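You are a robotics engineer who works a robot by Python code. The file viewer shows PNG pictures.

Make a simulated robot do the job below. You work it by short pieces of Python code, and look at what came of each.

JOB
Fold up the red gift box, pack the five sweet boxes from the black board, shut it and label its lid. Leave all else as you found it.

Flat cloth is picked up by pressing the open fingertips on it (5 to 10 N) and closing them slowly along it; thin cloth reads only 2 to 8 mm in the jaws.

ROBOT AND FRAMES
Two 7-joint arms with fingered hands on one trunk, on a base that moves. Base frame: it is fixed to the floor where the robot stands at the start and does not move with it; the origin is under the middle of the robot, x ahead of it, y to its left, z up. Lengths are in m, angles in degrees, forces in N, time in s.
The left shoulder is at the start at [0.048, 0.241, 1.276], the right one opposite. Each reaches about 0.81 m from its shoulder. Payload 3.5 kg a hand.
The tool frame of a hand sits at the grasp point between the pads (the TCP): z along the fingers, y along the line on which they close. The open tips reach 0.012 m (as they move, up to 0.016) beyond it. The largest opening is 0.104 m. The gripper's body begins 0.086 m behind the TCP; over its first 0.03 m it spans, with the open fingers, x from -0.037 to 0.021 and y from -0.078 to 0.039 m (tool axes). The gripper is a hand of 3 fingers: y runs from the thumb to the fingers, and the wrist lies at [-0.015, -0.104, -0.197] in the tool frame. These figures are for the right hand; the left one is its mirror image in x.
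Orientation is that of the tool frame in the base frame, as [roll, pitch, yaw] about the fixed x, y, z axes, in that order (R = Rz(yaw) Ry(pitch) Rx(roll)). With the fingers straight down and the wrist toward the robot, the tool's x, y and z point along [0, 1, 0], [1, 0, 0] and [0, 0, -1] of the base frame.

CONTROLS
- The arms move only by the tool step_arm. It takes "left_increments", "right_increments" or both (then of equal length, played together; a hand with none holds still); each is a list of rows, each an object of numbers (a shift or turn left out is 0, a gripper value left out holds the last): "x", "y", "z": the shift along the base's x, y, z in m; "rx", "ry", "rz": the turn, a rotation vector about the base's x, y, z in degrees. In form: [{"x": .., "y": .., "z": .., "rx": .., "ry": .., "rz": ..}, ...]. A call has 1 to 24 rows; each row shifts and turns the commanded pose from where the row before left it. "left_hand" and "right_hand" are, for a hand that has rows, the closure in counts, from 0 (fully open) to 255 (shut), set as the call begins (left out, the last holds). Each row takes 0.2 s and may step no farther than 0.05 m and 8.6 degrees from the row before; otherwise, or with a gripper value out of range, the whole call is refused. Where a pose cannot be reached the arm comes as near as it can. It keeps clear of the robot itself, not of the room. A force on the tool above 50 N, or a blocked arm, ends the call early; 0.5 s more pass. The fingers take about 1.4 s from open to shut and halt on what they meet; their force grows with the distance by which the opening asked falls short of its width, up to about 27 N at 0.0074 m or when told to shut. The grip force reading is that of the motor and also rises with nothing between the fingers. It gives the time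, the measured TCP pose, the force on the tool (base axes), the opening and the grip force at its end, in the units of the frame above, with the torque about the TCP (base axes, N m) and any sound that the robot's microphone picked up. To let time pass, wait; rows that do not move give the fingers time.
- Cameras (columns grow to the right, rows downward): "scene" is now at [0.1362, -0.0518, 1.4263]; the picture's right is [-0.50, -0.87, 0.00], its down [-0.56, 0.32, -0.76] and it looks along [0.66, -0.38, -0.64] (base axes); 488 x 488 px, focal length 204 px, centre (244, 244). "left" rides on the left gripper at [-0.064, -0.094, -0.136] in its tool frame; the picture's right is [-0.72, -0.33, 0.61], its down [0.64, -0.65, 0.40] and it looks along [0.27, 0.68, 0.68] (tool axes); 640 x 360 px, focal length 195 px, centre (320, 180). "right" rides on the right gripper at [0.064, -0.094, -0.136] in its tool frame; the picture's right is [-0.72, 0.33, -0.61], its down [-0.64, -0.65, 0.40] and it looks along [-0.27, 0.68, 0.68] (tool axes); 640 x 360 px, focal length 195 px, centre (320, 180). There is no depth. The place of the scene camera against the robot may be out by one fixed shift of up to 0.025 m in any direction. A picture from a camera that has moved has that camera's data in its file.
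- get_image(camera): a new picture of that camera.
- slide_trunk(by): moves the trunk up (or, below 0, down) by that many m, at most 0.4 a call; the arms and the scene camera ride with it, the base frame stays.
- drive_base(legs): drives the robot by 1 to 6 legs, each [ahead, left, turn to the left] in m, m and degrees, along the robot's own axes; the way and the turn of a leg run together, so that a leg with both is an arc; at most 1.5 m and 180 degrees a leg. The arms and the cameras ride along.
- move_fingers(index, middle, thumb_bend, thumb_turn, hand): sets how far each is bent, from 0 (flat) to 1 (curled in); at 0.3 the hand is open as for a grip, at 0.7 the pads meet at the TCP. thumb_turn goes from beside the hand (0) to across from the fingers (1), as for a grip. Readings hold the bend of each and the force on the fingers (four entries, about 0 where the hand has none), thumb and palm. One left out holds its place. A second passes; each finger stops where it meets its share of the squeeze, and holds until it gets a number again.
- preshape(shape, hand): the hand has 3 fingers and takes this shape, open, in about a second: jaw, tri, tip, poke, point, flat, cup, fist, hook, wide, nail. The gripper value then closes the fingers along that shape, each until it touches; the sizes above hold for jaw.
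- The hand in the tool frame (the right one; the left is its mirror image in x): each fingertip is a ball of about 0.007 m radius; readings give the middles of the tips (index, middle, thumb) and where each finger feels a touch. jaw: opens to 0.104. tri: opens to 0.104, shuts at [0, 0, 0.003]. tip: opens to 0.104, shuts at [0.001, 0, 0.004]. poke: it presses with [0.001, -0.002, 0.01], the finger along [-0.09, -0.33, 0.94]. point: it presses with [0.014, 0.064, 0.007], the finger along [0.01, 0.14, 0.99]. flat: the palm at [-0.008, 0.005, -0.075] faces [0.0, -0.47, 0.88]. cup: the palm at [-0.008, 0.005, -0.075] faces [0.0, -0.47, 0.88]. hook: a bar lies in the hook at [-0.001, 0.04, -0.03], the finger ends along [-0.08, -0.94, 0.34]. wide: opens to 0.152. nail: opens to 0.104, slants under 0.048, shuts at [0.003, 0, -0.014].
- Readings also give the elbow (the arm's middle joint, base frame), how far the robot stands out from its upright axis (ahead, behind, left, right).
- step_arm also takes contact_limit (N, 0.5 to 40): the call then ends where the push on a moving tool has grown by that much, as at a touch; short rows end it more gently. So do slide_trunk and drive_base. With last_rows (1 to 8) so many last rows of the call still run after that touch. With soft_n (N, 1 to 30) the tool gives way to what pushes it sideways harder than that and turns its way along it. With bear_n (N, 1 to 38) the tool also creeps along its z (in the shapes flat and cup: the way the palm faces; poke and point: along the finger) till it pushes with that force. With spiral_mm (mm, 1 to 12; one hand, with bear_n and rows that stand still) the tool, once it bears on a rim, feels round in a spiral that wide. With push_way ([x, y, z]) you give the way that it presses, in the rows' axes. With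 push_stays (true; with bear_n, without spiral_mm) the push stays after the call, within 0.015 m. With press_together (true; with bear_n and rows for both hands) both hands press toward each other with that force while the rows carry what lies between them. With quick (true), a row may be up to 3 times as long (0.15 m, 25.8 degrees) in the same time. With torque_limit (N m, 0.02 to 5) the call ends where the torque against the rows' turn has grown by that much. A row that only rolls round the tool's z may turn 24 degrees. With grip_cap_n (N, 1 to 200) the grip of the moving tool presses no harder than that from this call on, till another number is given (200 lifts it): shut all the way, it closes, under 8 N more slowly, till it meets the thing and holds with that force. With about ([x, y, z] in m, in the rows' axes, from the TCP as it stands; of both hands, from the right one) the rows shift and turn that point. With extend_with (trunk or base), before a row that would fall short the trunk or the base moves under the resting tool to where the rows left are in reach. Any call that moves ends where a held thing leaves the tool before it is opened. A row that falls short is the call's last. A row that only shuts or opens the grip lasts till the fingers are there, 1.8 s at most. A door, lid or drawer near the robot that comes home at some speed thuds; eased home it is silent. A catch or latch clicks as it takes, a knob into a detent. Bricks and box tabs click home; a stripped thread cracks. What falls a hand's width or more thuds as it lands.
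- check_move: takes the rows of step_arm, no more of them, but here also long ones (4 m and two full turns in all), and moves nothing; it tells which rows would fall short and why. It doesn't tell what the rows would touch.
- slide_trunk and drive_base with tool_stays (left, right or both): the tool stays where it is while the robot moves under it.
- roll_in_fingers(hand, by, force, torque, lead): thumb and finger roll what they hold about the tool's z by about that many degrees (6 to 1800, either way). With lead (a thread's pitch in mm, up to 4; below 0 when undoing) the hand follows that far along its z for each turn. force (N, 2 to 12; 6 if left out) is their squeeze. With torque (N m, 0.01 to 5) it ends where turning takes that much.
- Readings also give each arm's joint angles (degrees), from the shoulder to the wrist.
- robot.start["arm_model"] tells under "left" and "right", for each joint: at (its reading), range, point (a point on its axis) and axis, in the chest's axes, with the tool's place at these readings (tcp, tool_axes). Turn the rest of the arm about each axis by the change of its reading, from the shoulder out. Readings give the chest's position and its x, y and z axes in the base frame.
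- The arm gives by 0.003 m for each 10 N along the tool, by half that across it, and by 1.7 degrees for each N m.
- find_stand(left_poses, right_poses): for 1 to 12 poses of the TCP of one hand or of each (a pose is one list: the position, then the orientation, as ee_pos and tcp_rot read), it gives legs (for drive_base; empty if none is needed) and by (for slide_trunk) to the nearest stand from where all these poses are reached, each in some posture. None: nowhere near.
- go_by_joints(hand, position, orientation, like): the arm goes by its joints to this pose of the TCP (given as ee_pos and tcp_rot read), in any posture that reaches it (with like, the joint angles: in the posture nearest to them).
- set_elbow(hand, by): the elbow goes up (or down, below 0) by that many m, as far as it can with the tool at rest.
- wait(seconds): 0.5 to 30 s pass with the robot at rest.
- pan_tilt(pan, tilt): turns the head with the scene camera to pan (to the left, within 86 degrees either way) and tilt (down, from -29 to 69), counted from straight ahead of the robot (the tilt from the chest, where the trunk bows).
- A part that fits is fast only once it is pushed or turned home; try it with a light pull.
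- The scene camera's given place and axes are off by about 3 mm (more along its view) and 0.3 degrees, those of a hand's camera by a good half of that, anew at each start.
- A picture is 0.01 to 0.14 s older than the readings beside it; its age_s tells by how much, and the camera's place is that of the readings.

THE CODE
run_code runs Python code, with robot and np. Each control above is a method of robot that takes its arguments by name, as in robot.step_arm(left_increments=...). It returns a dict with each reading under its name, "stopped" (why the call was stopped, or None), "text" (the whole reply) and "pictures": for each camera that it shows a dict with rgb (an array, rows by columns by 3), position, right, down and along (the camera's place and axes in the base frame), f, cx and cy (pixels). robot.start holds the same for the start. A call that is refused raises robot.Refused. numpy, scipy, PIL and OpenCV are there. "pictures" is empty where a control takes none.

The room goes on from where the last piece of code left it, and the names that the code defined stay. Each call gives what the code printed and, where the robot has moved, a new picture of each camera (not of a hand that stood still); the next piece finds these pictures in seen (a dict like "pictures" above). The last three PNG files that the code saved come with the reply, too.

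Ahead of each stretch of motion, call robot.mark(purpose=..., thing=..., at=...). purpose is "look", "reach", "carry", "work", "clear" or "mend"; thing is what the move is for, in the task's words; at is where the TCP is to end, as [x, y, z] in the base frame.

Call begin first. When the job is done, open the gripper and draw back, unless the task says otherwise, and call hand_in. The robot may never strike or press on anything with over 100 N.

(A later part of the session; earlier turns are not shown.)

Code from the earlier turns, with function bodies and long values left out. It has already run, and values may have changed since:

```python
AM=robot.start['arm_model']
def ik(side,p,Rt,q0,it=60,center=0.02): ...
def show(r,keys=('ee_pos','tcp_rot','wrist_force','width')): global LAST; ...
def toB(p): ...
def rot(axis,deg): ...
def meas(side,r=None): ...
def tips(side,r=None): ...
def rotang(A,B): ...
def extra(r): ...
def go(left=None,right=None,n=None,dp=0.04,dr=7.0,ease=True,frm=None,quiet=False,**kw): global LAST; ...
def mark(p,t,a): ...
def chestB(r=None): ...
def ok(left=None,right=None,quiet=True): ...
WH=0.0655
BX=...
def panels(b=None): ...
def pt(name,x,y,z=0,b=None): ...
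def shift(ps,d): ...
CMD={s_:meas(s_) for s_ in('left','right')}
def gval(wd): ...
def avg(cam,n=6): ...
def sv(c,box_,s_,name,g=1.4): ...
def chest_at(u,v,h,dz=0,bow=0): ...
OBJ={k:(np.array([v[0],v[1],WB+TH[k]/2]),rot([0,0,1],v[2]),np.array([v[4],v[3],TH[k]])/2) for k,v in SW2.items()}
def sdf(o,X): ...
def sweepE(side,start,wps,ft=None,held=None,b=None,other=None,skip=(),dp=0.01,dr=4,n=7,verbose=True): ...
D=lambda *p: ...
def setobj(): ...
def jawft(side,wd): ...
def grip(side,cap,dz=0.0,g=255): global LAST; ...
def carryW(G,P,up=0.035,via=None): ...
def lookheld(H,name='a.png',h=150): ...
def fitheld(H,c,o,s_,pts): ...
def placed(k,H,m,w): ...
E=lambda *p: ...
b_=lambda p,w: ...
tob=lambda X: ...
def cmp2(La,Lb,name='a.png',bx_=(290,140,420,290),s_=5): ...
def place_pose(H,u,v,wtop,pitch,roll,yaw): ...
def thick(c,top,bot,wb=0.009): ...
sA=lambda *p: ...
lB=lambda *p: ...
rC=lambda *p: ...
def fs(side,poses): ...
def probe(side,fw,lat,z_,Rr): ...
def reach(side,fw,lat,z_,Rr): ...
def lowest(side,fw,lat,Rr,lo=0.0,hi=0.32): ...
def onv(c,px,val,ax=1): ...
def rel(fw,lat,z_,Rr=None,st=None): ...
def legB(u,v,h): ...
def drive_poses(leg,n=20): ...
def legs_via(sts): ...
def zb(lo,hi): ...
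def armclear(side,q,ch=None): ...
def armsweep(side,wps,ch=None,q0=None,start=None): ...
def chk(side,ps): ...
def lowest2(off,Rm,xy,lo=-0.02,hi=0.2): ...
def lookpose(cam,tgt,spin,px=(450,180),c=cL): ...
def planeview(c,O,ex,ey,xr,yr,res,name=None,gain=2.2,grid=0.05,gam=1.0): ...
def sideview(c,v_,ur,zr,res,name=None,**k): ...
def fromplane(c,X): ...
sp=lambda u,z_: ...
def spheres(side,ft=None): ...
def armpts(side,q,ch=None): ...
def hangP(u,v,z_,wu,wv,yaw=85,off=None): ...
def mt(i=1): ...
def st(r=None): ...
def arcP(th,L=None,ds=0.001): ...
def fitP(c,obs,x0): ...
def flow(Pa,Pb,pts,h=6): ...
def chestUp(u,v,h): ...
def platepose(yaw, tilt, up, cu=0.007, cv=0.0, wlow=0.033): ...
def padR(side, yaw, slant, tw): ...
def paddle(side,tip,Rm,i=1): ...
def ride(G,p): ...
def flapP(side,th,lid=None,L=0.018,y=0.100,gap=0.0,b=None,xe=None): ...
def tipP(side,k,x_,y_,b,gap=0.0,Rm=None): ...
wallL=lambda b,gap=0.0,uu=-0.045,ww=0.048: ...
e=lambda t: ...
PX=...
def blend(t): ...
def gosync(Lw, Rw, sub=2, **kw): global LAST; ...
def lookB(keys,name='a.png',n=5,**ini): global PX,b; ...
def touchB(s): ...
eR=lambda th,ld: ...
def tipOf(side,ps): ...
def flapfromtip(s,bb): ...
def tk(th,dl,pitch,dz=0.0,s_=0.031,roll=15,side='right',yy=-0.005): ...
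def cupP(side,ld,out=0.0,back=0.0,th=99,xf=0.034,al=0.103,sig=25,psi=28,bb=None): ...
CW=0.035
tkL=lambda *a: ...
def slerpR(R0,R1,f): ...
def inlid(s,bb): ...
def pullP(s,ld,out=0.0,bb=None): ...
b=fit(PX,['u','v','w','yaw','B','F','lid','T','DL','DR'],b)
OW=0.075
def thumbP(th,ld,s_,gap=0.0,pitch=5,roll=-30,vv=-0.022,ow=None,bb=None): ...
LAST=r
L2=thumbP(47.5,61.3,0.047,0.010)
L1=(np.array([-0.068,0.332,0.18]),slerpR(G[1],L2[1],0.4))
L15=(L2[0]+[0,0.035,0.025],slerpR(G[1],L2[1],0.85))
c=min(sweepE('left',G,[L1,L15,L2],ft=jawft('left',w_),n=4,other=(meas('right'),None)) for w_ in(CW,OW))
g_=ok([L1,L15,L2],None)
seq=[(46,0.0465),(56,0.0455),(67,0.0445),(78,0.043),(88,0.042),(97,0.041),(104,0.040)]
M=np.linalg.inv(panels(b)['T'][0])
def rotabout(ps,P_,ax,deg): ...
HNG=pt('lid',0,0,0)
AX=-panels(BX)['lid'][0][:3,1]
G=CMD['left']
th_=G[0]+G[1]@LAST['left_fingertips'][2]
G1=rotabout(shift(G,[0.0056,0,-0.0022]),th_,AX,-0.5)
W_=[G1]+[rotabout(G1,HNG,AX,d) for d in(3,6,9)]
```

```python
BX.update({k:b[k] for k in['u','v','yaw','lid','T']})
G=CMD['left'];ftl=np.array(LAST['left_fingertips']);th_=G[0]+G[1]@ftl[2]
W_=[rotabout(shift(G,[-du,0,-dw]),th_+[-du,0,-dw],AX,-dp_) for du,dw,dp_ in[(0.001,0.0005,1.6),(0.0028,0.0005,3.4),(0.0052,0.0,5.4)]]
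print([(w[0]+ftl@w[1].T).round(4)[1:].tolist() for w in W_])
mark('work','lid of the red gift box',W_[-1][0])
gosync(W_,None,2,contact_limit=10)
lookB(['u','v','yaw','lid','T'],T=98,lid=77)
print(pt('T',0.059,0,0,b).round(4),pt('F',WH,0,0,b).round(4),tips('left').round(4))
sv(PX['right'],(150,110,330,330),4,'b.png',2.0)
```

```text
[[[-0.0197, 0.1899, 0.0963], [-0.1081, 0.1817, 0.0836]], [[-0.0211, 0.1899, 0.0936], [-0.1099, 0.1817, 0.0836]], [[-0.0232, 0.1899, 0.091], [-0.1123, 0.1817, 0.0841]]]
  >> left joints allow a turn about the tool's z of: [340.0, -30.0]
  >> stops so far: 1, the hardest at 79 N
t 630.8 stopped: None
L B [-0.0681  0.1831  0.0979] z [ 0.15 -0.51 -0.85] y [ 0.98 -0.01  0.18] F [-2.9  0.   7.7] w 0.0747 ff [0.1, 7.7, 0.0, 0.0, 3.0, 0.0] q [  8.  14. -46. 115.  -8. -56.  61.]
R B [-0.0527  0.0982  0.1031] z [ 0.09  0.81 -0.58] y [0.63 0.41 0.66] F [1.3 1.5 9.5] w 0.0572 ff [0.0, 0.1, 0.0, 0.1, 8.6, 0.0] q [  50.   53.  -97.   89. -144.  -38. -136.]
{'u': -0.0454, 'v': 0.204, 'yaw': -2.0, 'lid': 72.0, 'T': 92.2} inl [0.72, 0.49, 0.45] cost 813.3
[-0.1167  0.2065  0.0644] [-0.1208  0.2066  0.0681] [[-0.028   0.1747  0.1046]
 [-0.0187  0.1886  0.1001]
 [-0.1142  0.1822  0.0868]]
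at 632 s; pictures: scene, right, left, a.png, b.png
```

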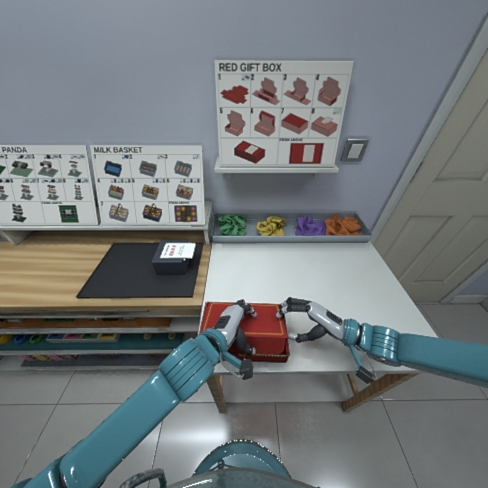

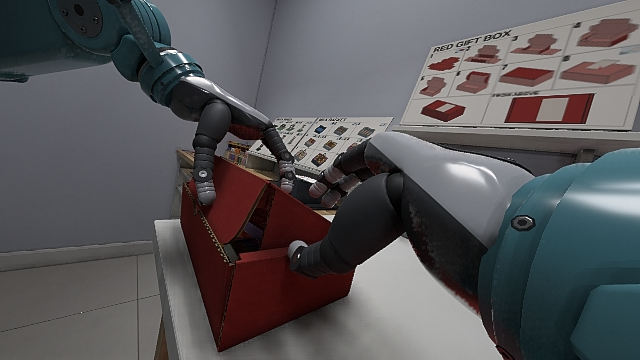

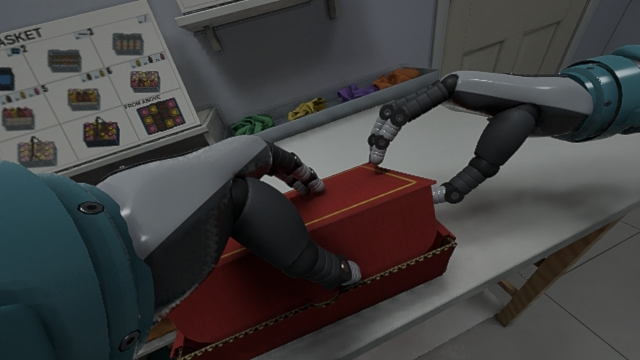

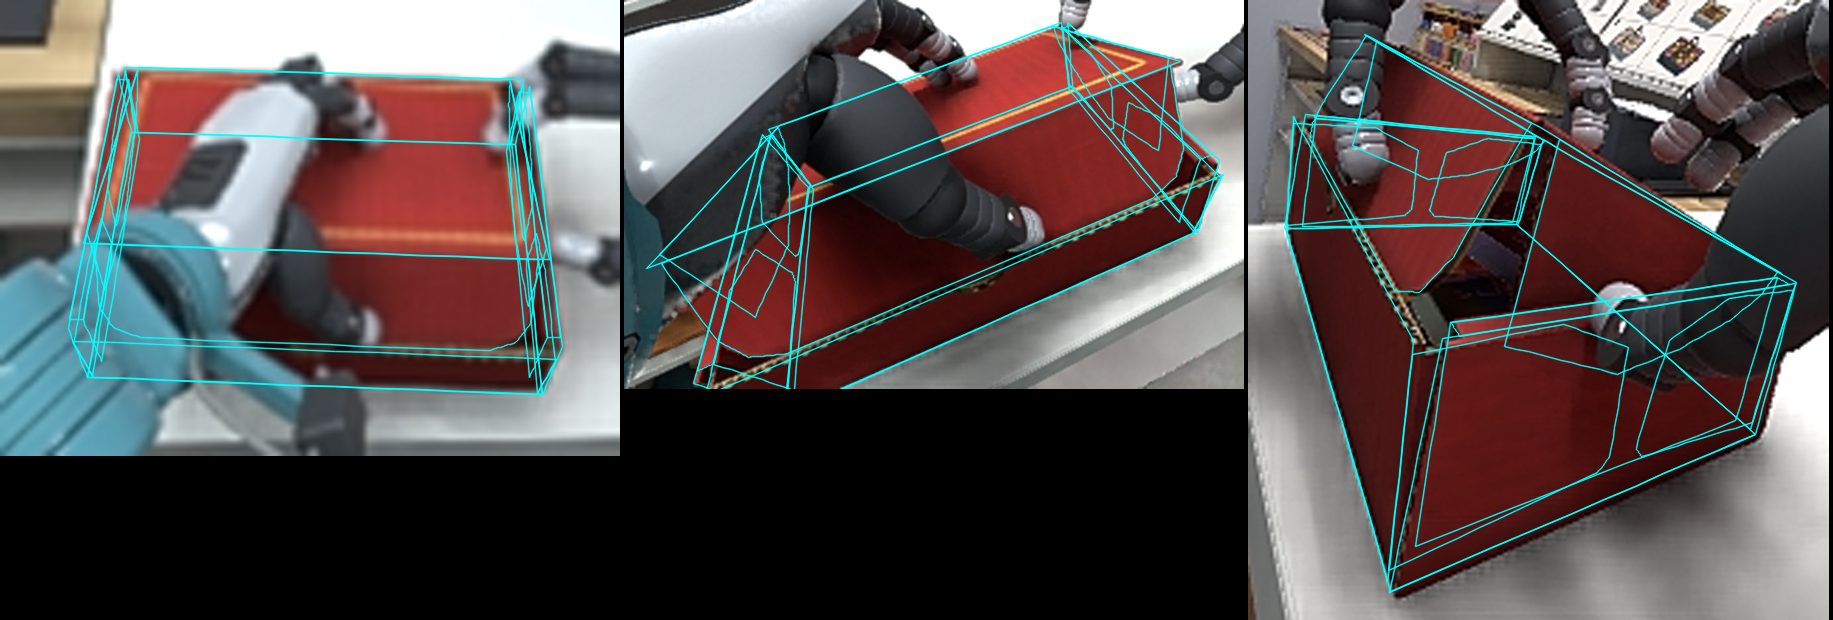

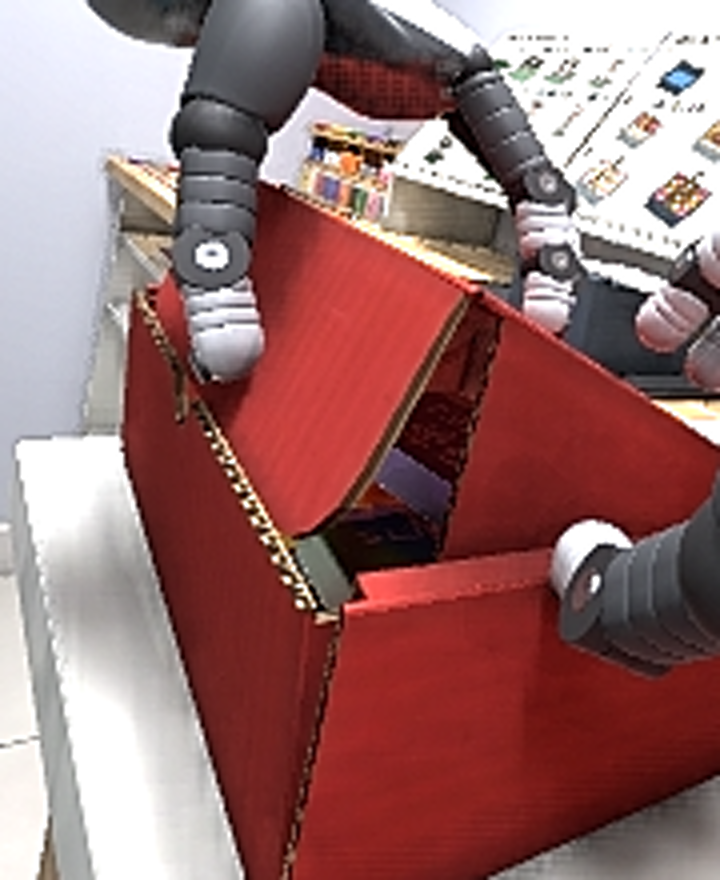

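```python
L9=avg('left',12);R9=avg('right',10)
sv(L9,(340,200,480,310),7,'a.png',3.2);sv(L9,(160,270,360,360),5,'b.png',3.2);sv(R9,(175,185,265,280),9,'c.png',2.2)
print(touchB('left'),touchB('right'),tips('right').round(4),LAST['right_bend'])
```

```text
[None, array([-0.0155,  0.1893,  0.0907]), array([-0.1065,  0.183 ,  0.0853])] [None, None, array([-0.0685,  0.0877,  0.0709])] [[-0.0379  0.1166  0.1232]
 [-0.0249  0.1095  0.1153]
 [-0.0728  0.0843  0.0787]] [0.52, 0.52, 0.38, 1.0]
at 632 s; pictures: a.png, b.png, c.png
```

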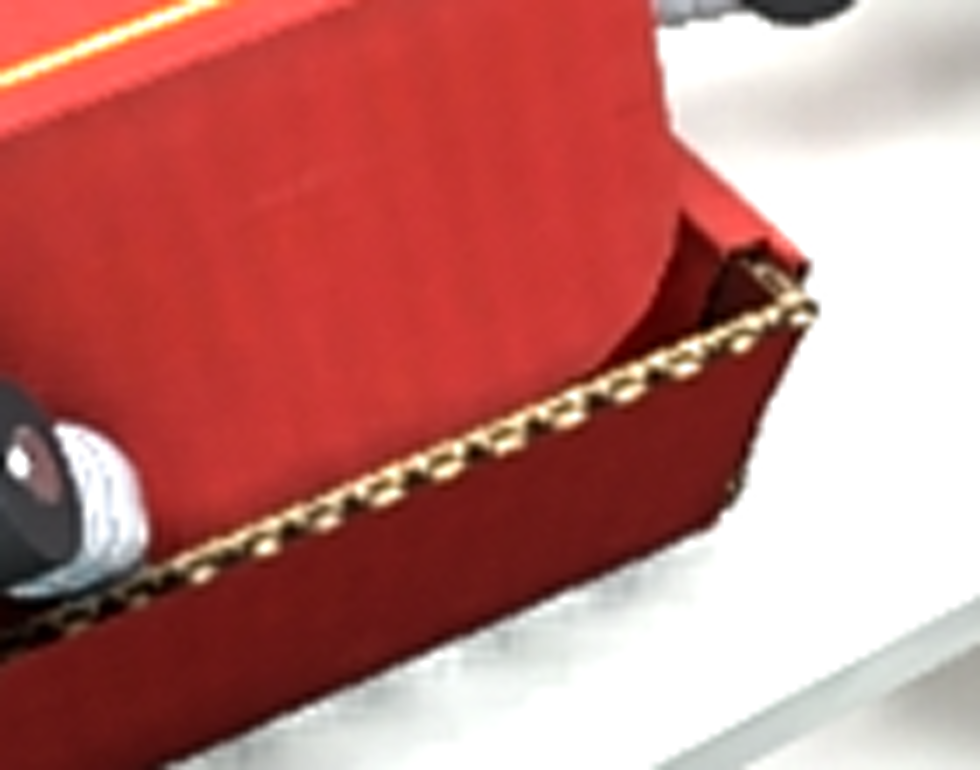

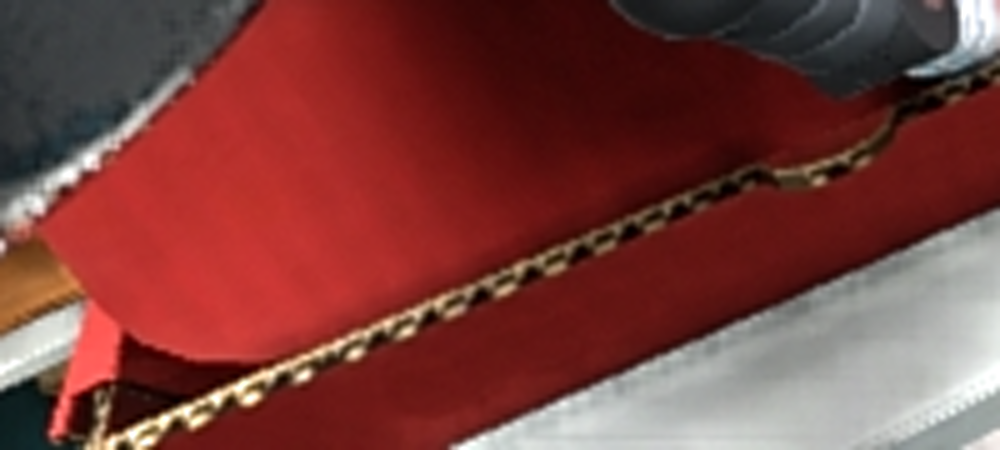

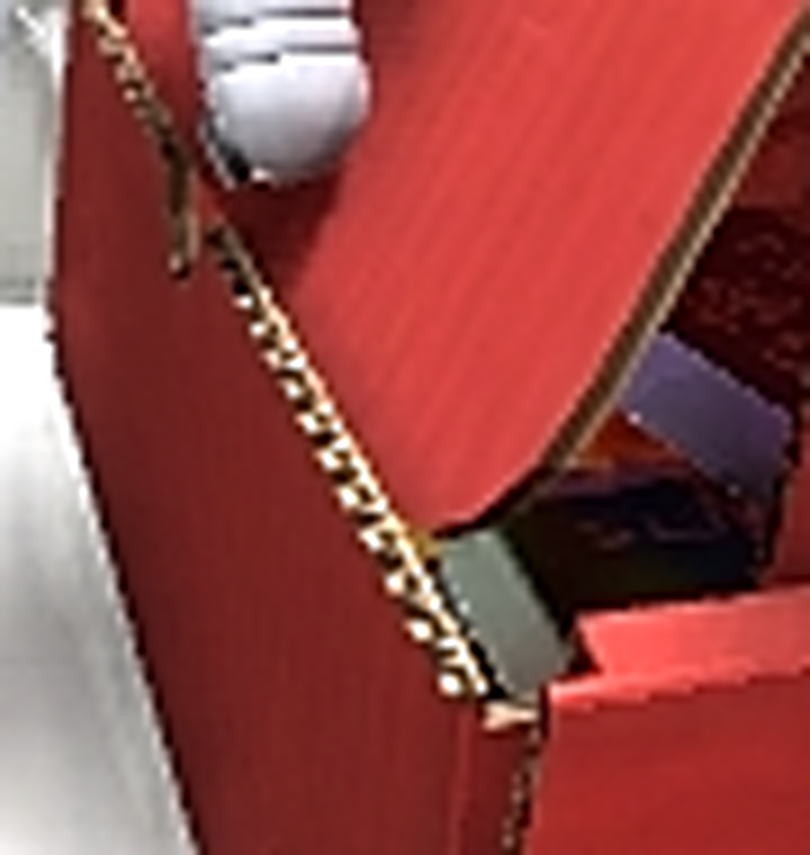

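```python
G=CMD['left'];ft0=np.array(jawft('left',0.073));th_=G[0]+G[1]@ft0[2]
W_=[rotabout(shift(G,[-du,0,-dw]),th_+[-du,0,-dw],AX,-dp_) for du,dw,dp_ in[(0.0005,0,2.5),(0.0025,0,5.0),(0.005,0,7.5),(0.006,0,10)]]
print([(w[0]+ft0@w[1].T).round(4)[1:].tolist() for w in W_],ok(W_,None))
gosync(W_,None,2,contact_limit=12)
lookB(['u','v','yaw','lid','T','F'],T=88,lid=87)
print(pt('T',0.059,0,0,b).round(4),pt('F',WH,0,0,b).round(4),tips('left').round(4),touchB('left'))
sv(PX['right'],(150,110,330,330),4,'b.png',2.0)
```

```text
[[[-0.0245, 0.1898, 0.0871], [-0.1128, 0.182, 0.0833]], [[-0.0264, 0.1898, 0.0832], [-0.1148, 0.182, 0.0833]], [[-0.029, 0.1898, 0.0794], [-0.1173, 0.182, 0.0833]], [[-0.0303, 0.1898, 0.0756], [-0.1183, 0.182, 0.0833]]] True
  >> left joints allow a turn about the tool's z of: [60.0, -30.0]
  >> stops so far: 1, the hardest at 79 N
  >> stopped in row 8 (left hand): the held thing left the tool; the commanded pose is now the measured one
t 634.4 stopped: stopped in row 8 (left hand): the held thing left the tool; the commanded pose is now the measured one
L B [-0.0694  0.1845  0.0893] z [ 0.   -0.5  -0.87] y [ 1.   -0.02  0.01] F [ 0.6 -1.1  0.3] w 0.0757 ff [0.1, 0.4, 0.0, 0.1, 0.0, 0.0] q [ 12.  13. -46. 114.   2. -65.  60.]
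R B [-0.0541  0.0965  0.0896] z [ 0.08  0.8  -0.59] y [0.63 0.42 0.65] F [ 0.1 -0.5  0. ] w 0.0506 ff [0.0, 0.0, 0.0, 0.0, 0.1, 0.0] q [  49.   52.  -97.   87. -144.  -39. -136.]
{'u': -0.0416, 'v': 0.2077, 'yaw': -3.9, 'lid': 90.8, 'T': 82.0, 'F': 85.0} inl [0.68, 0.38, 0.48] cost 947.1
[-0.1143  0.2126  0.0188] [-0.1169  0.2128  0.0681] [[-0.0262  0.1763  0.0888]
 [-0.0264  0.1919  0.0802]
 [-0.1143  0.1836  0.0866]] [None, array([-0.0248,  0.1918,  0.0711]), None]
at 634 s; pictures: scene, right, left, a.png, b.png
```

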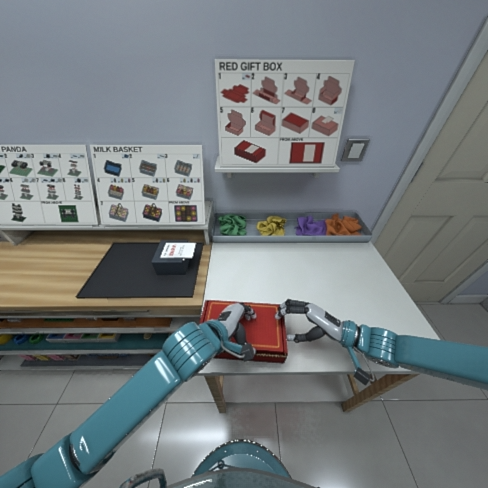

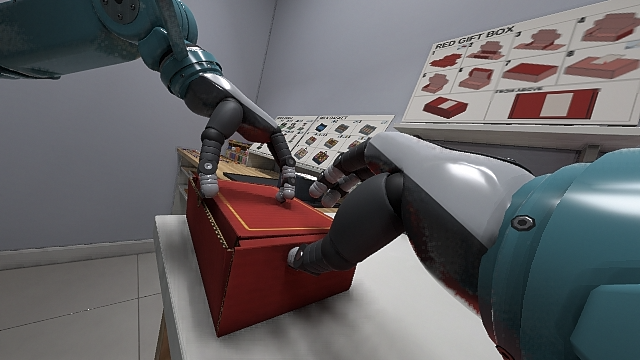

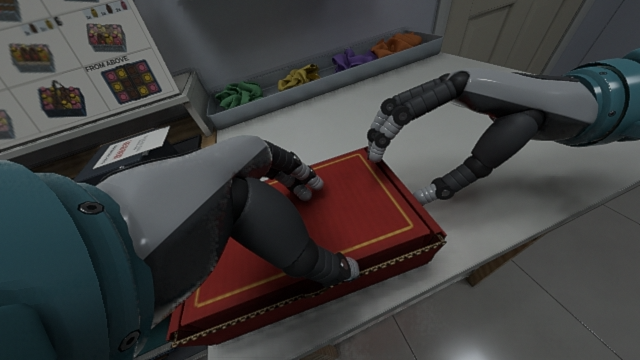

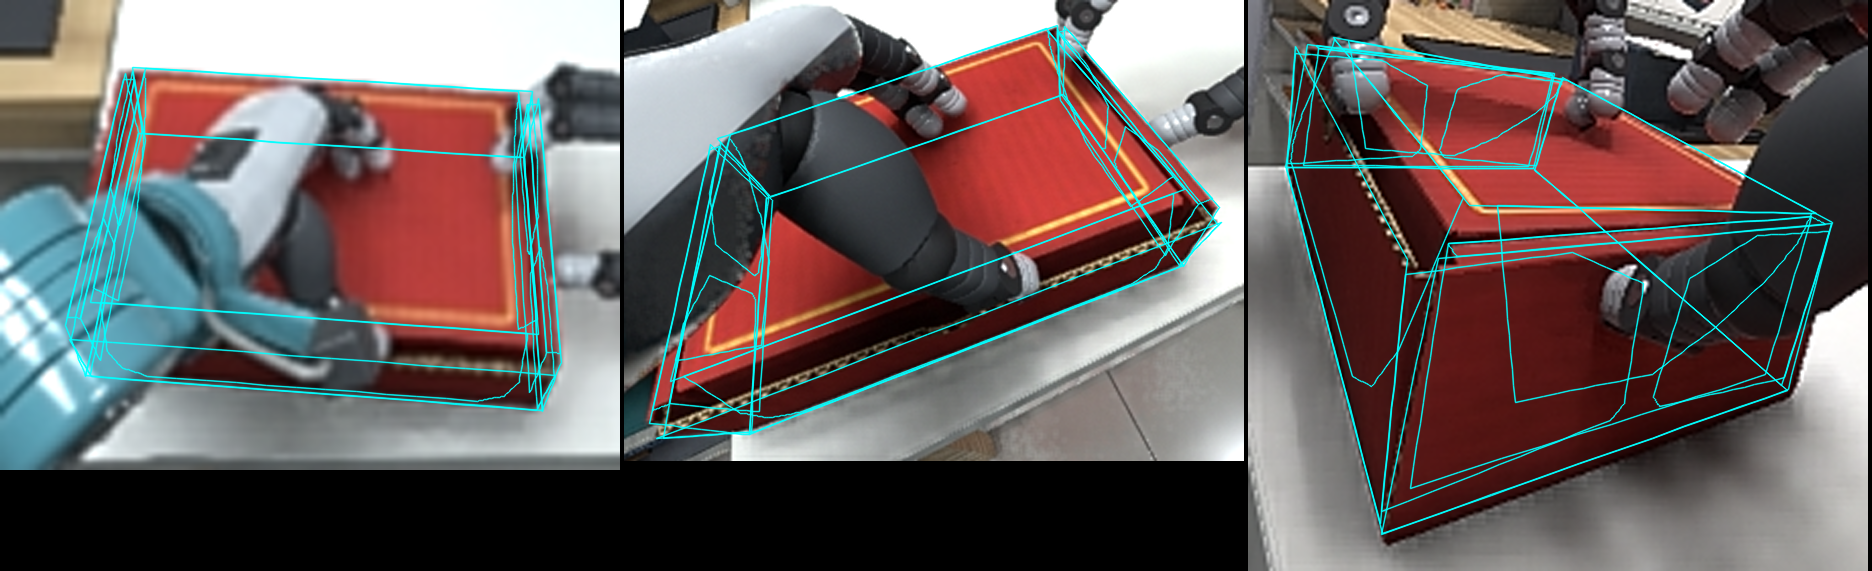

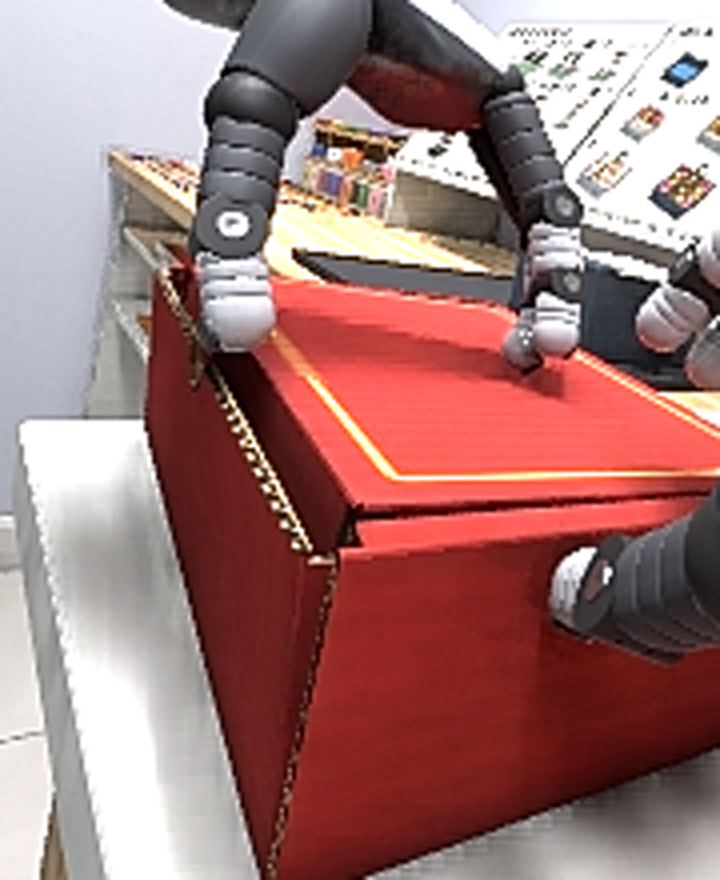

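```python
BX.update({k:b[k] for k in['u','v','yaw']});BX.update(lid=92.5,T=83)
mark('work','lid of the red gift box',meas('left')[0]-[0,0,0.006])
r=robot.step_arm(left_increments=[{'z':-0.0025}]*4,contact_limit=5);LAST=r;extra(r);show(r);CMD['left']=meas('left');CMD['right']=meas('right')
print(tips('left').round(4),touchB('left'))
R9=avg('right',8);sv(R9,(170,150,370,340),4.5,'a.png',2.0)
```

```text
>> left joints allow a turn about the tool's z of: [60.0, -30.0]
  >> stops so far: 1, the hardest at 79 N
  >> stopped in row 3 (left hand): the force on the tool changed by as much as was asked; the commanded pose now lies on the row's line, as far along as the tool got
t 635.5 stopped: stopped in row 3 (left hand): the force on the tool changed by as much as was asked; the commanded pose now lies on the row's line, as far along as the tool got
L B [-0.0713  0.1832  0.0877] z [ 0.   -0.5  -0.87] y [ 1.   -0.02  0.01] F [0.  0.4 0.1] w 0.0768 ff [0.0, 0.0, 0.1, 0.0, 0.0, 0.1] q [ 12.  13. -46. 114.   2. -64.  60.]
R B [-0.0548  0.0953  0.0834] z [ 0.08  0.8  -0.59] y [0.63 0.41 0.65] F [ 0.2 -1.2 -0.1] w 0.0461 ff [0.0, 0.0, 0.0, 0.1, 0.6, 0.0] q [  48.   51.  -97.   86. -144.  -40. -136.]
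[[-0.0281  0.175   0.0871]
 [-0.0248  0.1894  0.0792]
 [-0.1162  0.1823  0.0851]] []
at 636 s; pictures: scene, right, a.png
```

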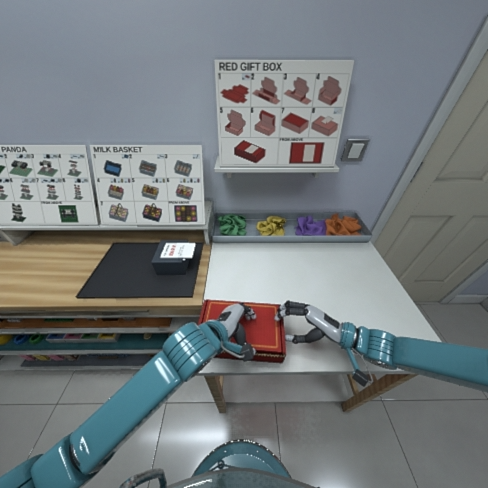

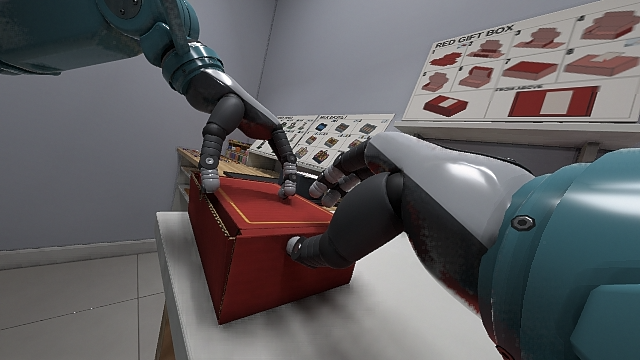

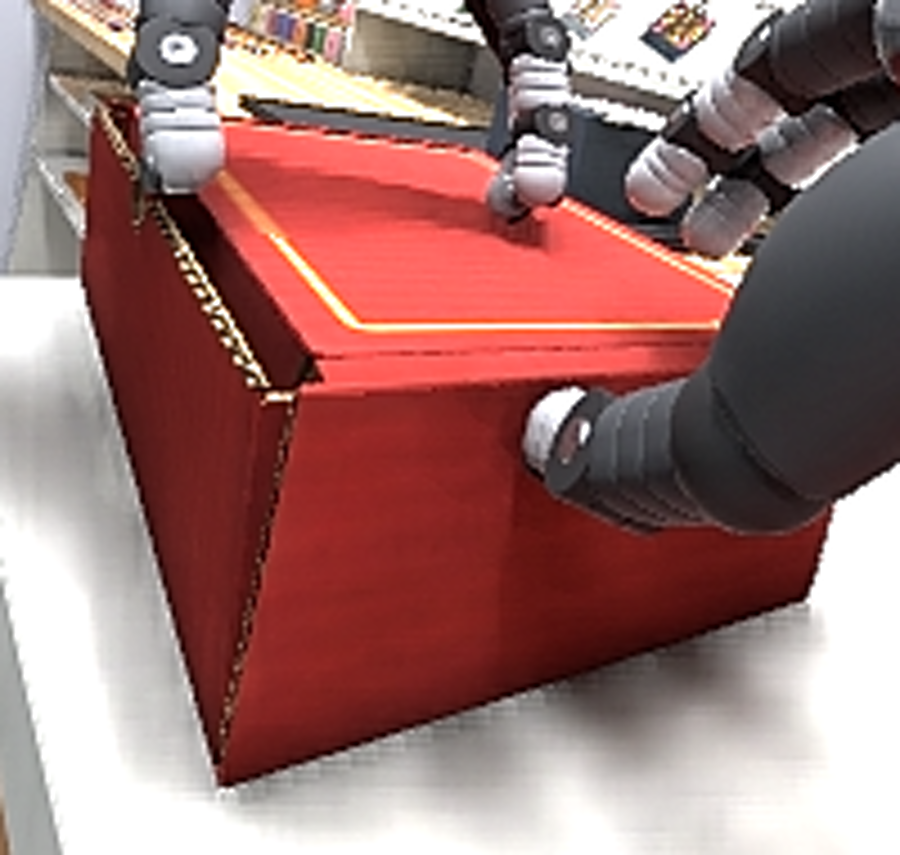

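```python
R9=avg('right',16);S9=avg('scene',16);L9=avg('left',12)
sv(R9,(390,10,640,170),4.5,'a.png',1.5);sv(S9,(205,50,365,180),7,'b.png',1.3);sv(S9,(140,225,220,290),10,'c.png',1.3)
print(OBJ['block'],OBJ['label'],OBJ['board'],OBJ['ledge'],OBJ['ledgeside'],OBJ['poster'],OBJ['rim'],OBJ['rimB'])
```

```text
(array([0.244 , 0.476 , 0.0455]), array([[1., 0., 0.],
       [0., 1., 0.],
       [0., 0., 1.]]), array([0.059 , 0.056 , 0.0375])) (array([0.247 , 0.4475, 0.084 ]), array([[1., 0., 0.],
       [0., 1., 0.],
       [0., 0., 1.]]), array([0.043 , 0.0625, 0.004 ])) (array([0.229 , 0.5815, 0.0045]), array([[1., 0., 0.],
       [0., 1., 0.],
       [0., 0., 1.]]), array([0.141 , 0.2035, 0.0045])) (array([0.475, 0.975, 0.109]), array([[1., 0., 0.],
       [0., 1., 0.],
       [0., 0., 1.]]), array([0.125, 0.625, 0.011])) (array([0.4775, 0.3625, 0.06  ]), array([[1., 0., 0.],
       [0., 1., 0.],
       [0., 0., 1.]]), array([0.1225, 0.0125, 0.06  ])) (array([0.391 , 0.98  , 0.2669]), array([[ 0.9848,  0.    ,  0.1736],
       [ 0.    ,  1.    ,  0.    ],
       [-0.1736,  0.    ,  0.9848]]), array([0.005, 0.62 , 0.15 ])) (array([0.0895, 0.5805, 0.0088]), array([[1., 0., 0.],
       [0., 1., 0.],
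       [0., 0., 1.]]), array([0.0031, 0.2045, 0.0038])) (array([0.363 , 0.5805, 0.009 ]), array([[1., 0., 0.],
       [0., 1., 0.],
       [0., 0., 1.]]), array([0.003 , 0.2045, 0.004 ]))
at 636 s; pictures: a.png, b.png, c.png
```

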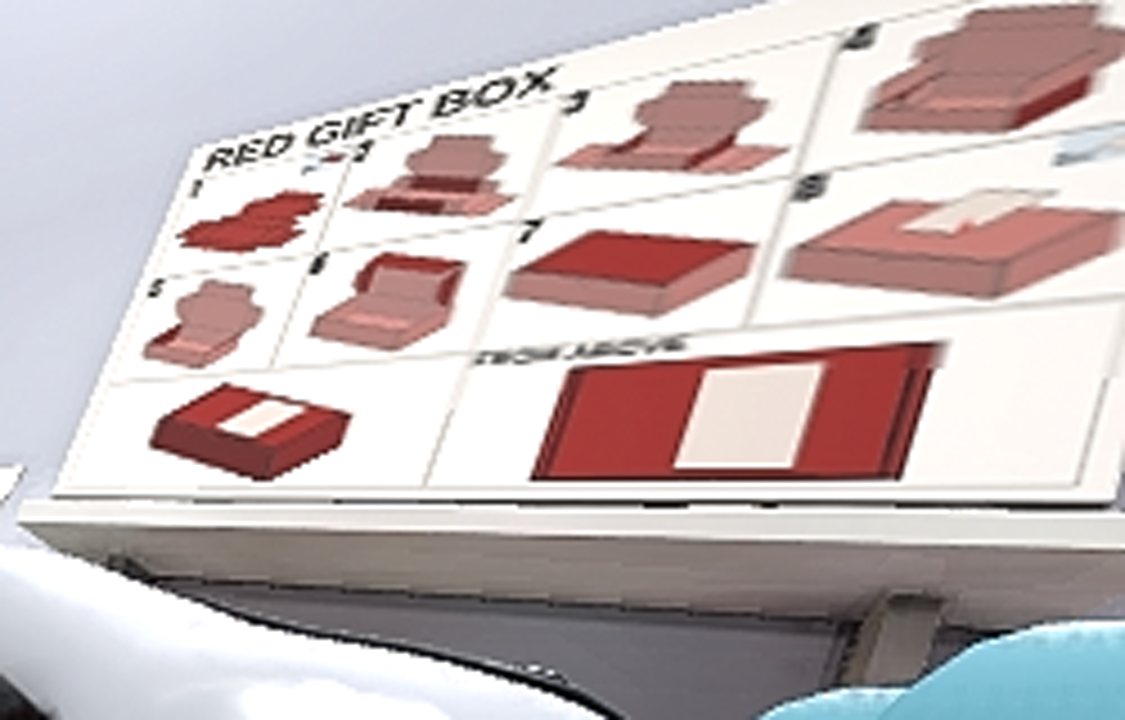

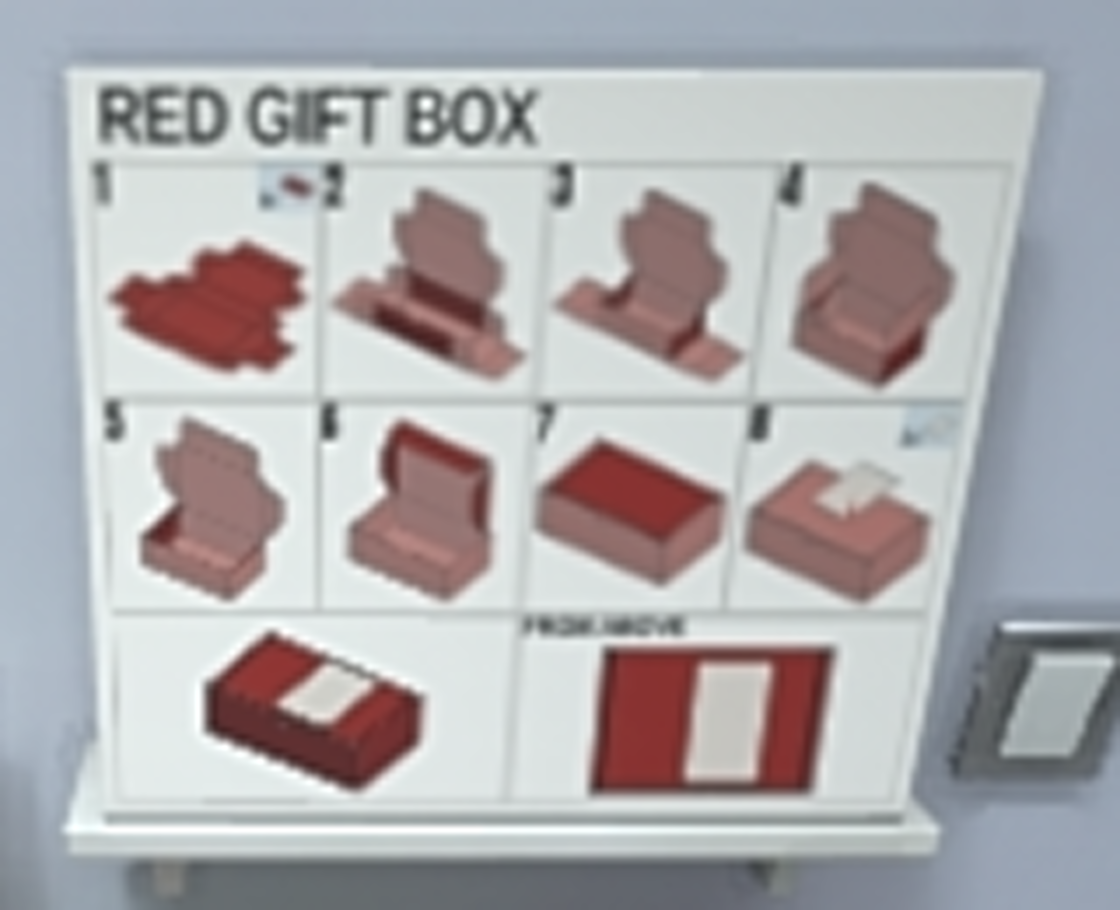

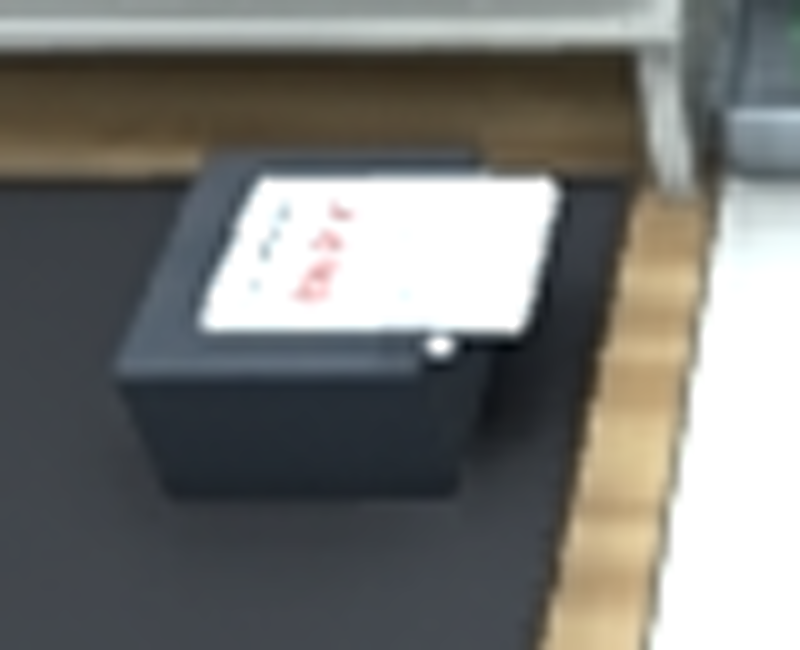

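```python
def palmup(yaw,tilt=0,bank=0):
    z_=np.array([1.,0,0]);y_=np.array([0,0,-1.]);return rot([0,0,1],yaw)@rot([0,1,0],tilt)@rot([1,0,0],bank)@np.c_[np.cross(y_,z_),y_,z_]
def bestq(side,ps,ch,seeds=None,n=14):
    cp_,C=ch;rg=np.array(AM[side]['range']);rng=np.random.default_rng(0);out=[]
    for i in range(n):
        q0=np.array([20,30,0,90,0,0,0.])+rng.uniform(-1,1,7)*[30,20,50,20,140,80,150]
        q,e,er,el=ik(side,C.T@(np.array(ps[0])-cp_),C.T@ps[1],q0)
        if e<0.002 and er<1: out.append((round(np.minimum(q-rg[:,0],rg[:,1]-q).min()),q.round(0).astype(int).tolist()))
    out.sort(reverse=True);return out[:2]
ch=chestB()
for side,stand in[('left',(-0.463,0.217,0)),('left',(-0.40,0.12,0)),('right',(-0.39,0.30,0)),('right',(-0.39,0.30,28))]:
    c_=chest_at(*stand);print(side,stand)
    for yw in(30,45,60,90):
        f=(90-yw)/45;P_=np.array([0.243-0.022*min(f,1),0.402,0.085]);pk=(P_,palmup(yw))
        Rr=rot([0,0,1],-94);Tl=rot([0,0,1],-4)@rot([0,1,0],14)@rot([0,0,1],4);far=np.array([0.243,0.51,0.085])
        pl=(np.array([0.022,0.185,0.072])+Tl@Rr@(P_-far),Tl@Rr@pk[1])
        print(yw,'pick',bestq(side,pk,c_),'place',bestq(side,pl,c_))
```

```text
left (-0.463, 0.217, 0)
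30 pick [(19, [64, -4, -95, 26, 15, -54, -79]), (17, [70, -6, -120, 26, -144, 52, 108])] place [(32, [67, 40, -110, 112, 32, -21, -137]), (32, [66, 40, -109, 112, 34, -21, -139])]
45 pick [] place [(25, [46, 39, -89, 119, 19, -44, -130]), (25, [43, 38, -86, 119, 20, -45, -134])]
60 pick [] place [(24, [37, 30, -83, 120, 5, -65, -120]), (24, [34, 29, -80, 120, 5, -65, -123])]
90 pick [] place [(25, [15, 3, -67, 108, -24, -90, -120]), (25, [13, 2, -65, 108, -25, -90, -122])]
left (-0.4, 0.12, 0)
30 pick [(47, [63, 26, -98, 71, 10, -68, -71]), (41, [37, 18, -47, 71, -17, -66, -101])] place [(20, [66, 60, -117, 124, 23, -14, -140]), (20, [64, 61, -115, 124, 26, -14, -143])]
45 pick [(38, [63, 15, -93, 55, 14, -75, -68]), (29, [41, 6, -42, 55, -25, -73, -94])] place [(12, [32, 60, -84, 132, 12, -36, -134]), (12, [28, 60, -79, 132, 14, -36, -138])]
60 pick [] place [(9, [17, 50, -73, 135, -2, -57, -125]), (9, [12, 49, -67, 135, -1, -57, -129])]
90 pick [] place [(15, [0, 20, -63, 129, -28, -88, -122]), (15, [-1, 20, -62, 129, -29, -87, -124])]
right (-0.39, 0.3, 0)
30 pick [(20, [57, -3, -89, 52, 7, -32, -114]), (20, [55, -3, -85, 52, 6, -33, -119])] place [(6, [73, -15, -122, 81, 72, -109, -15]), (4, [71, -14, -120, 81, -111, 111, 164])]
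45 pick [(24, [66, 1, -104, 51, 26, -14, -125]), (24, [65, 1, -103, 51, 27, -15, -127])] place [(7, [74, -12, -124, 95, 63, -108, -17]), (4, [71, -10, -121, 95, -120, 111, 161])]
60 pick [(20, [58, -3, -75, 34, 100, -24, 125]), (19, [55, -4, -65, 34, -90, 27, -55])] place [(13, [-11, -10, -50, 108, -61, -98, -115]), (12, [-11, -11, -50, 108, -61, -97, -115])]
90 pick [] place [(14, [16, 27, -80, 130, -23, -101, -100]), (14, [-7, 19, -58, 130, -34, -89, -121])]
right (-0.39, 0.3, 28)
30 pick [(54, [38, 33, -66, 90, -6, -51, -107]), (54, [34, 31, -60, 90, -7, -51, -113])] place [(13, [76, 9, -125, 104, 83, -102, 11]), (0, [-9, -23, -21, 104, 107, 114, 86])]
45 pick [(54, [48, 42, -81, 90, 0, -34, -107]), (54, [45, 42, -76, 90, 1, -34, -112])] place [(12, [77, 7, -128, 113, 74, -103, 11]), (5, [-18, -18, -29, 113, -71, -107, -101])]
60 pick [(51, [57, 46, -91, 83, 13, -13, -121]), (48, [56, 46, -89, 83, 15, -13, -124])] place [(14, [-26, -9, -34, 123, -66, -99, -107]), (14, [-26, -9, -34, 123, -66, -99, -107])]
90 pick [(47, [45, 31, -45, 49, -74, 52, -83]), (47, [43, 29, -38, 49, -80, 55, -82])] place [(5, [-32, 23, -44, 139, -48, -89, -104]), (5, [-34, 21, -42, 139, -49, -87, -106])]
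at 636 s; pictures: none, as the robot has not moved
```

```python
lookB(['u','v','yaw','B','F'],lid=94.5,T=84)
BX.update({k:b[k] for k in['u','v','yaw']});BX.update(lid=94.5,T=84)
for k in('purple','green','orange','blue','yellow'): OBJ.pop(k,None)
PK=(np.array([0.221,0.402,0.085]),palmup(40));DRV=np.array([0.05,-0.055,0])
PRE0=(PK[0]-PK[1][:,2]*0.055-DRV+[0,0,0.008],PK[1])
G=meas('left');print(rotang(G[1],PK[1]))
La=(G[0]+[0.0,0.02,0.05],slerpR(G[1],PK[1],0.08));Lb=(np.array([0.02,0.32,0.17]),slerpR(G[1],PK[1],0.5));Lc=(PRE0[0]+[-0.02,-0.01,0.045],slerpR(G[1],PK[1],0.9))
sweepE('left',G,[La,Lb,Lc,PRE0],ft=jawft('left',0.06),n=5);armsweep('left',[La,Lb,Lc,PRE0])
GR=meas('right');Ra=shift(GR,[0,-0.022,0.012]);Rb=(np.array([-0.10,0.06,0.17]),rot([-0.84,0.52,0],15)@GR[1])
sweepE('right',GR,[Ra,Rb],n=3);print(ok([La,Lb,Lc,PRE0],[Ra,Rb],quiet=False))
sweepE('left',PRE0,[shift(PRE0,DRV),PK],ft=jawft('left',0.03),n=6);sweepE('right',Rb,[shift(Rb,DRV)],n=3)
```

```text
{'u': -0.0401, 'v': 0.2115, 'yaw': -4.2, 'B': 83.1, 'F': 85.4} inl [0.6, 0.43, 0.48] cost 889.1
172.12866047715363
[(0, 'lid', 'middletip', '1/47'), (7, 'T', 'thumbtip', '1/47'), (9, 'F', 'thumbtip', '1/47'), (17, 'OL', 'palm', '47/47'), (19, 'B', 'palm', '47/47')]
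left arm [(81, 'lid', 25), (85, 'SL', 25), (86, 'DL', 25)] q end [  67.   11. -105.   65.   20.  -82.  -61.] emax 0.0
[(-2, 'OR', 'thumbtip', '1/13'), (1, 'FR', 'thumbtip', '1/13'), (2, 'SR', 'thumbtip', '1/13')]
['every row is in reach', 'left fingertips at the last pose, as now bent (base frame): [[0.646, 0.078, 0.847], [0.658, 0.067, 0.845], [0.649, 0.073, 0.936]]']
True
[(4, 'block', 'indextip', '14/14'), (7, 'label', 'indextip', '12/14'), (16, 'B', 'palm', '3/14'), (16, 'OL', 'palm', '2/14'), (18, 'BL', 'palm', '3/14'), (18, 'SL', 'palm', '2/14')]
[(88, 'OR', 'thumbtip', '1/9'), (88, 'SR', 'thumbtip', '1/9'), (92, 'F', 'thumbtip', '1/9')]
at 636 s; pictures: scene, a.png
```

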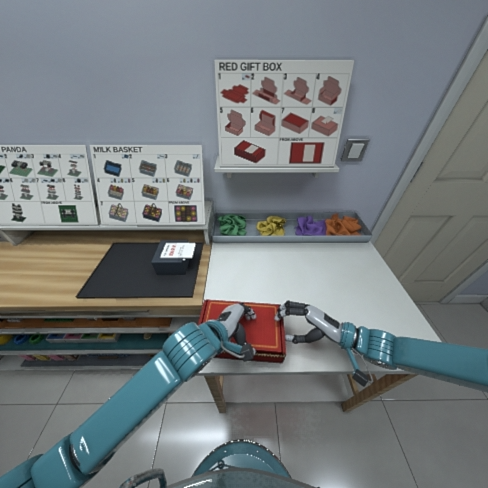

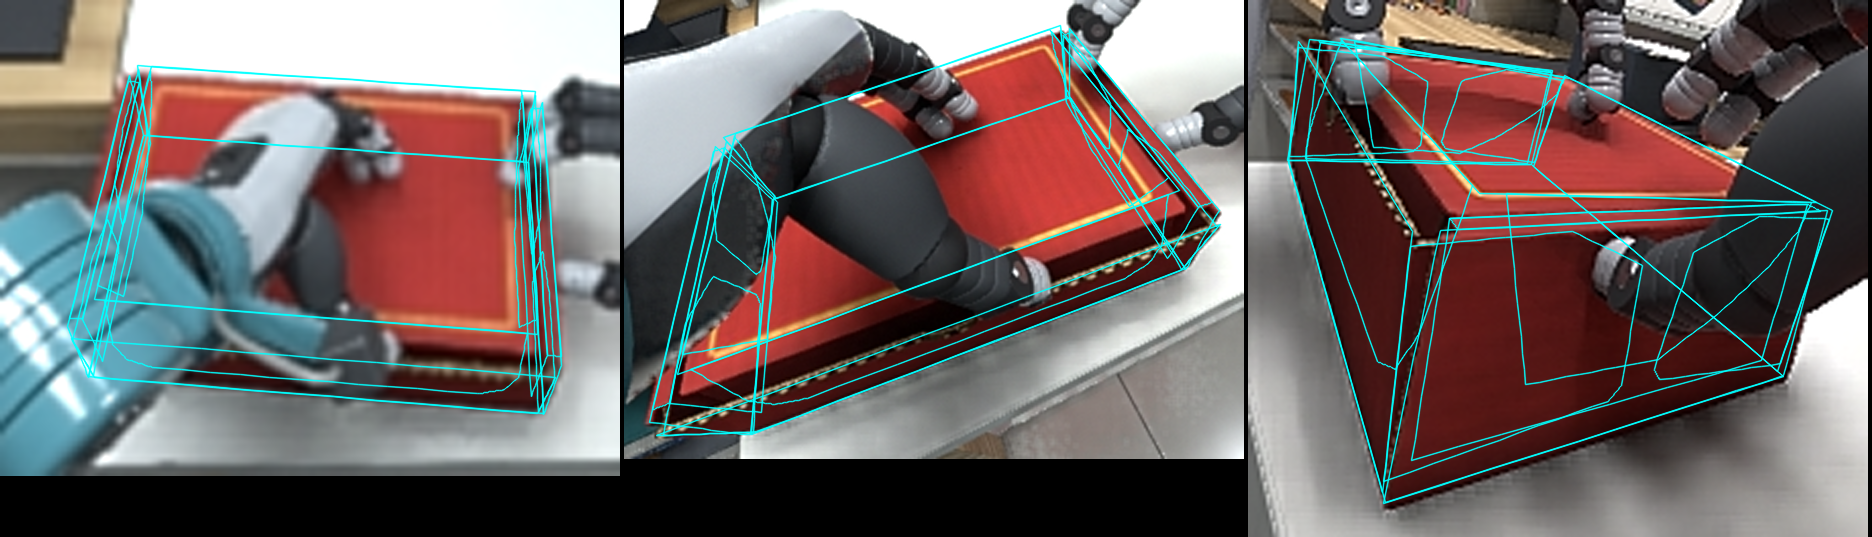

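```python
PRE0=(PK[0]-PK[1][:,2]*0.055-DRV+[0,0,0.022],PK[1]);Lc=(PRE0[0]+[-0.025,-0.012,0.035],slerpR(G[1],PK[1],0.9))
c=sweepE('left',La,[Lb,Lc,PRE0,shift(PRE0,DRV)],ft=jawft('left',0.06),n=5);g_=ok([La,Lb,Lc,PRE0],[Ra,Rb])
if c>12 and g_:
    mark('reach','label',PRE0[0])
    go([La,Lb,Lc,PRE0],[Ra,Rb],frm='meas',dp=0.03,dr=8)
    if not LAST['stopped']:
        b0=toB([*LAST['robot x, y, heading'][:2],0.798]);h0=LAST['robot x, y, heading'][2]-5.95
        legs,poses=legs_via([(b0[0]+DRV[0],b0[1]+DRV[1],h0)])
        mark('reach','label',PRE0[0]+DRV)
        r=robot.drive_base(legs=legs);LAST=r;extra(r);show(r);CMD['left']=meas('left');CMD['right']=meas('right')
    L9=avg('left',12);S9=avg('scene',10);R9=avg('right',8)
    sv(L9,(100,40,420,300),3.5,'a.png',2.0);sv(S9,(120,210,320,390),5,'b.png',1.2)
```

```text
[(22, 'label', 'middletip', '48/49'), (25, 'B', 'palm', '43/49'), (25, 'OL', 'palm', '43/49'), (27, 'SL', 'palm', '42/49'), (28, 'BL', 'palm', '43/49')]
  >> left joints allow a turn about the tool's z of: [40.0, -140.0]
  >> right joints allow a turn about the tool's z of: [10.0, -70.0]
  >> stops so far: 1, the hardest at 79 N
left err mm [ 1.   1.2 -1.4] deg 0.2
right err mm [ 0.8  0.6 -0.6] deg 0.2
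t 640.7 stopped: None
L B [0.1299 0.4229 0.1056] z [0.77 0.64 0.  ] y [ 0.  0. -1.] F [1.2 0.1 0.7] w 0.0763 ff [0.0, 0.0, 0.1, 0.1, 0.1, 0.0] q [  67.   12. -101.   68.   18.  -84.  -63.]
R B [-0.0992  0.0606  0.1694] z [-0.01  0.65 -0.76] y [0.71 0.54 0.45] F [ 0.   0.4 -0.2] w 0.0473 ff [0.0, 0.0, 0.0, 0.0, 0.1, 0.1] q [  71.   73. -110.  118. -150.  -14. -123.]
  >> stops so far: 1, the hardest at 79 N
t 642.0 stopped: None
L B [0.1813 0.3674 0.107 ] z [0.77 0.64 0.  ] y [-0.  0. -1.] F [ 0.5 -0.6 -0.9] w 0.0763 ff [0.1, 0.0, 0.1, 0.1, 0.1, 0.1] q [  67.   12. -101.   68.   18.  -84.  -63.]
R B [-0.0476  0.0048  0.1686] z [-0.01  0.65 -0.76] y [0.71 0.54 0.45] F [ 0.  -0.8 -1.1] w 0.0473 ff [0.1, 0.0, 0.0, 0.0, 0.1, 0.0] q [  71.   72. -110.  118. -150.  -14. -123.]
at 642 s; pictures: scene, right, left, a.png, b.png
```

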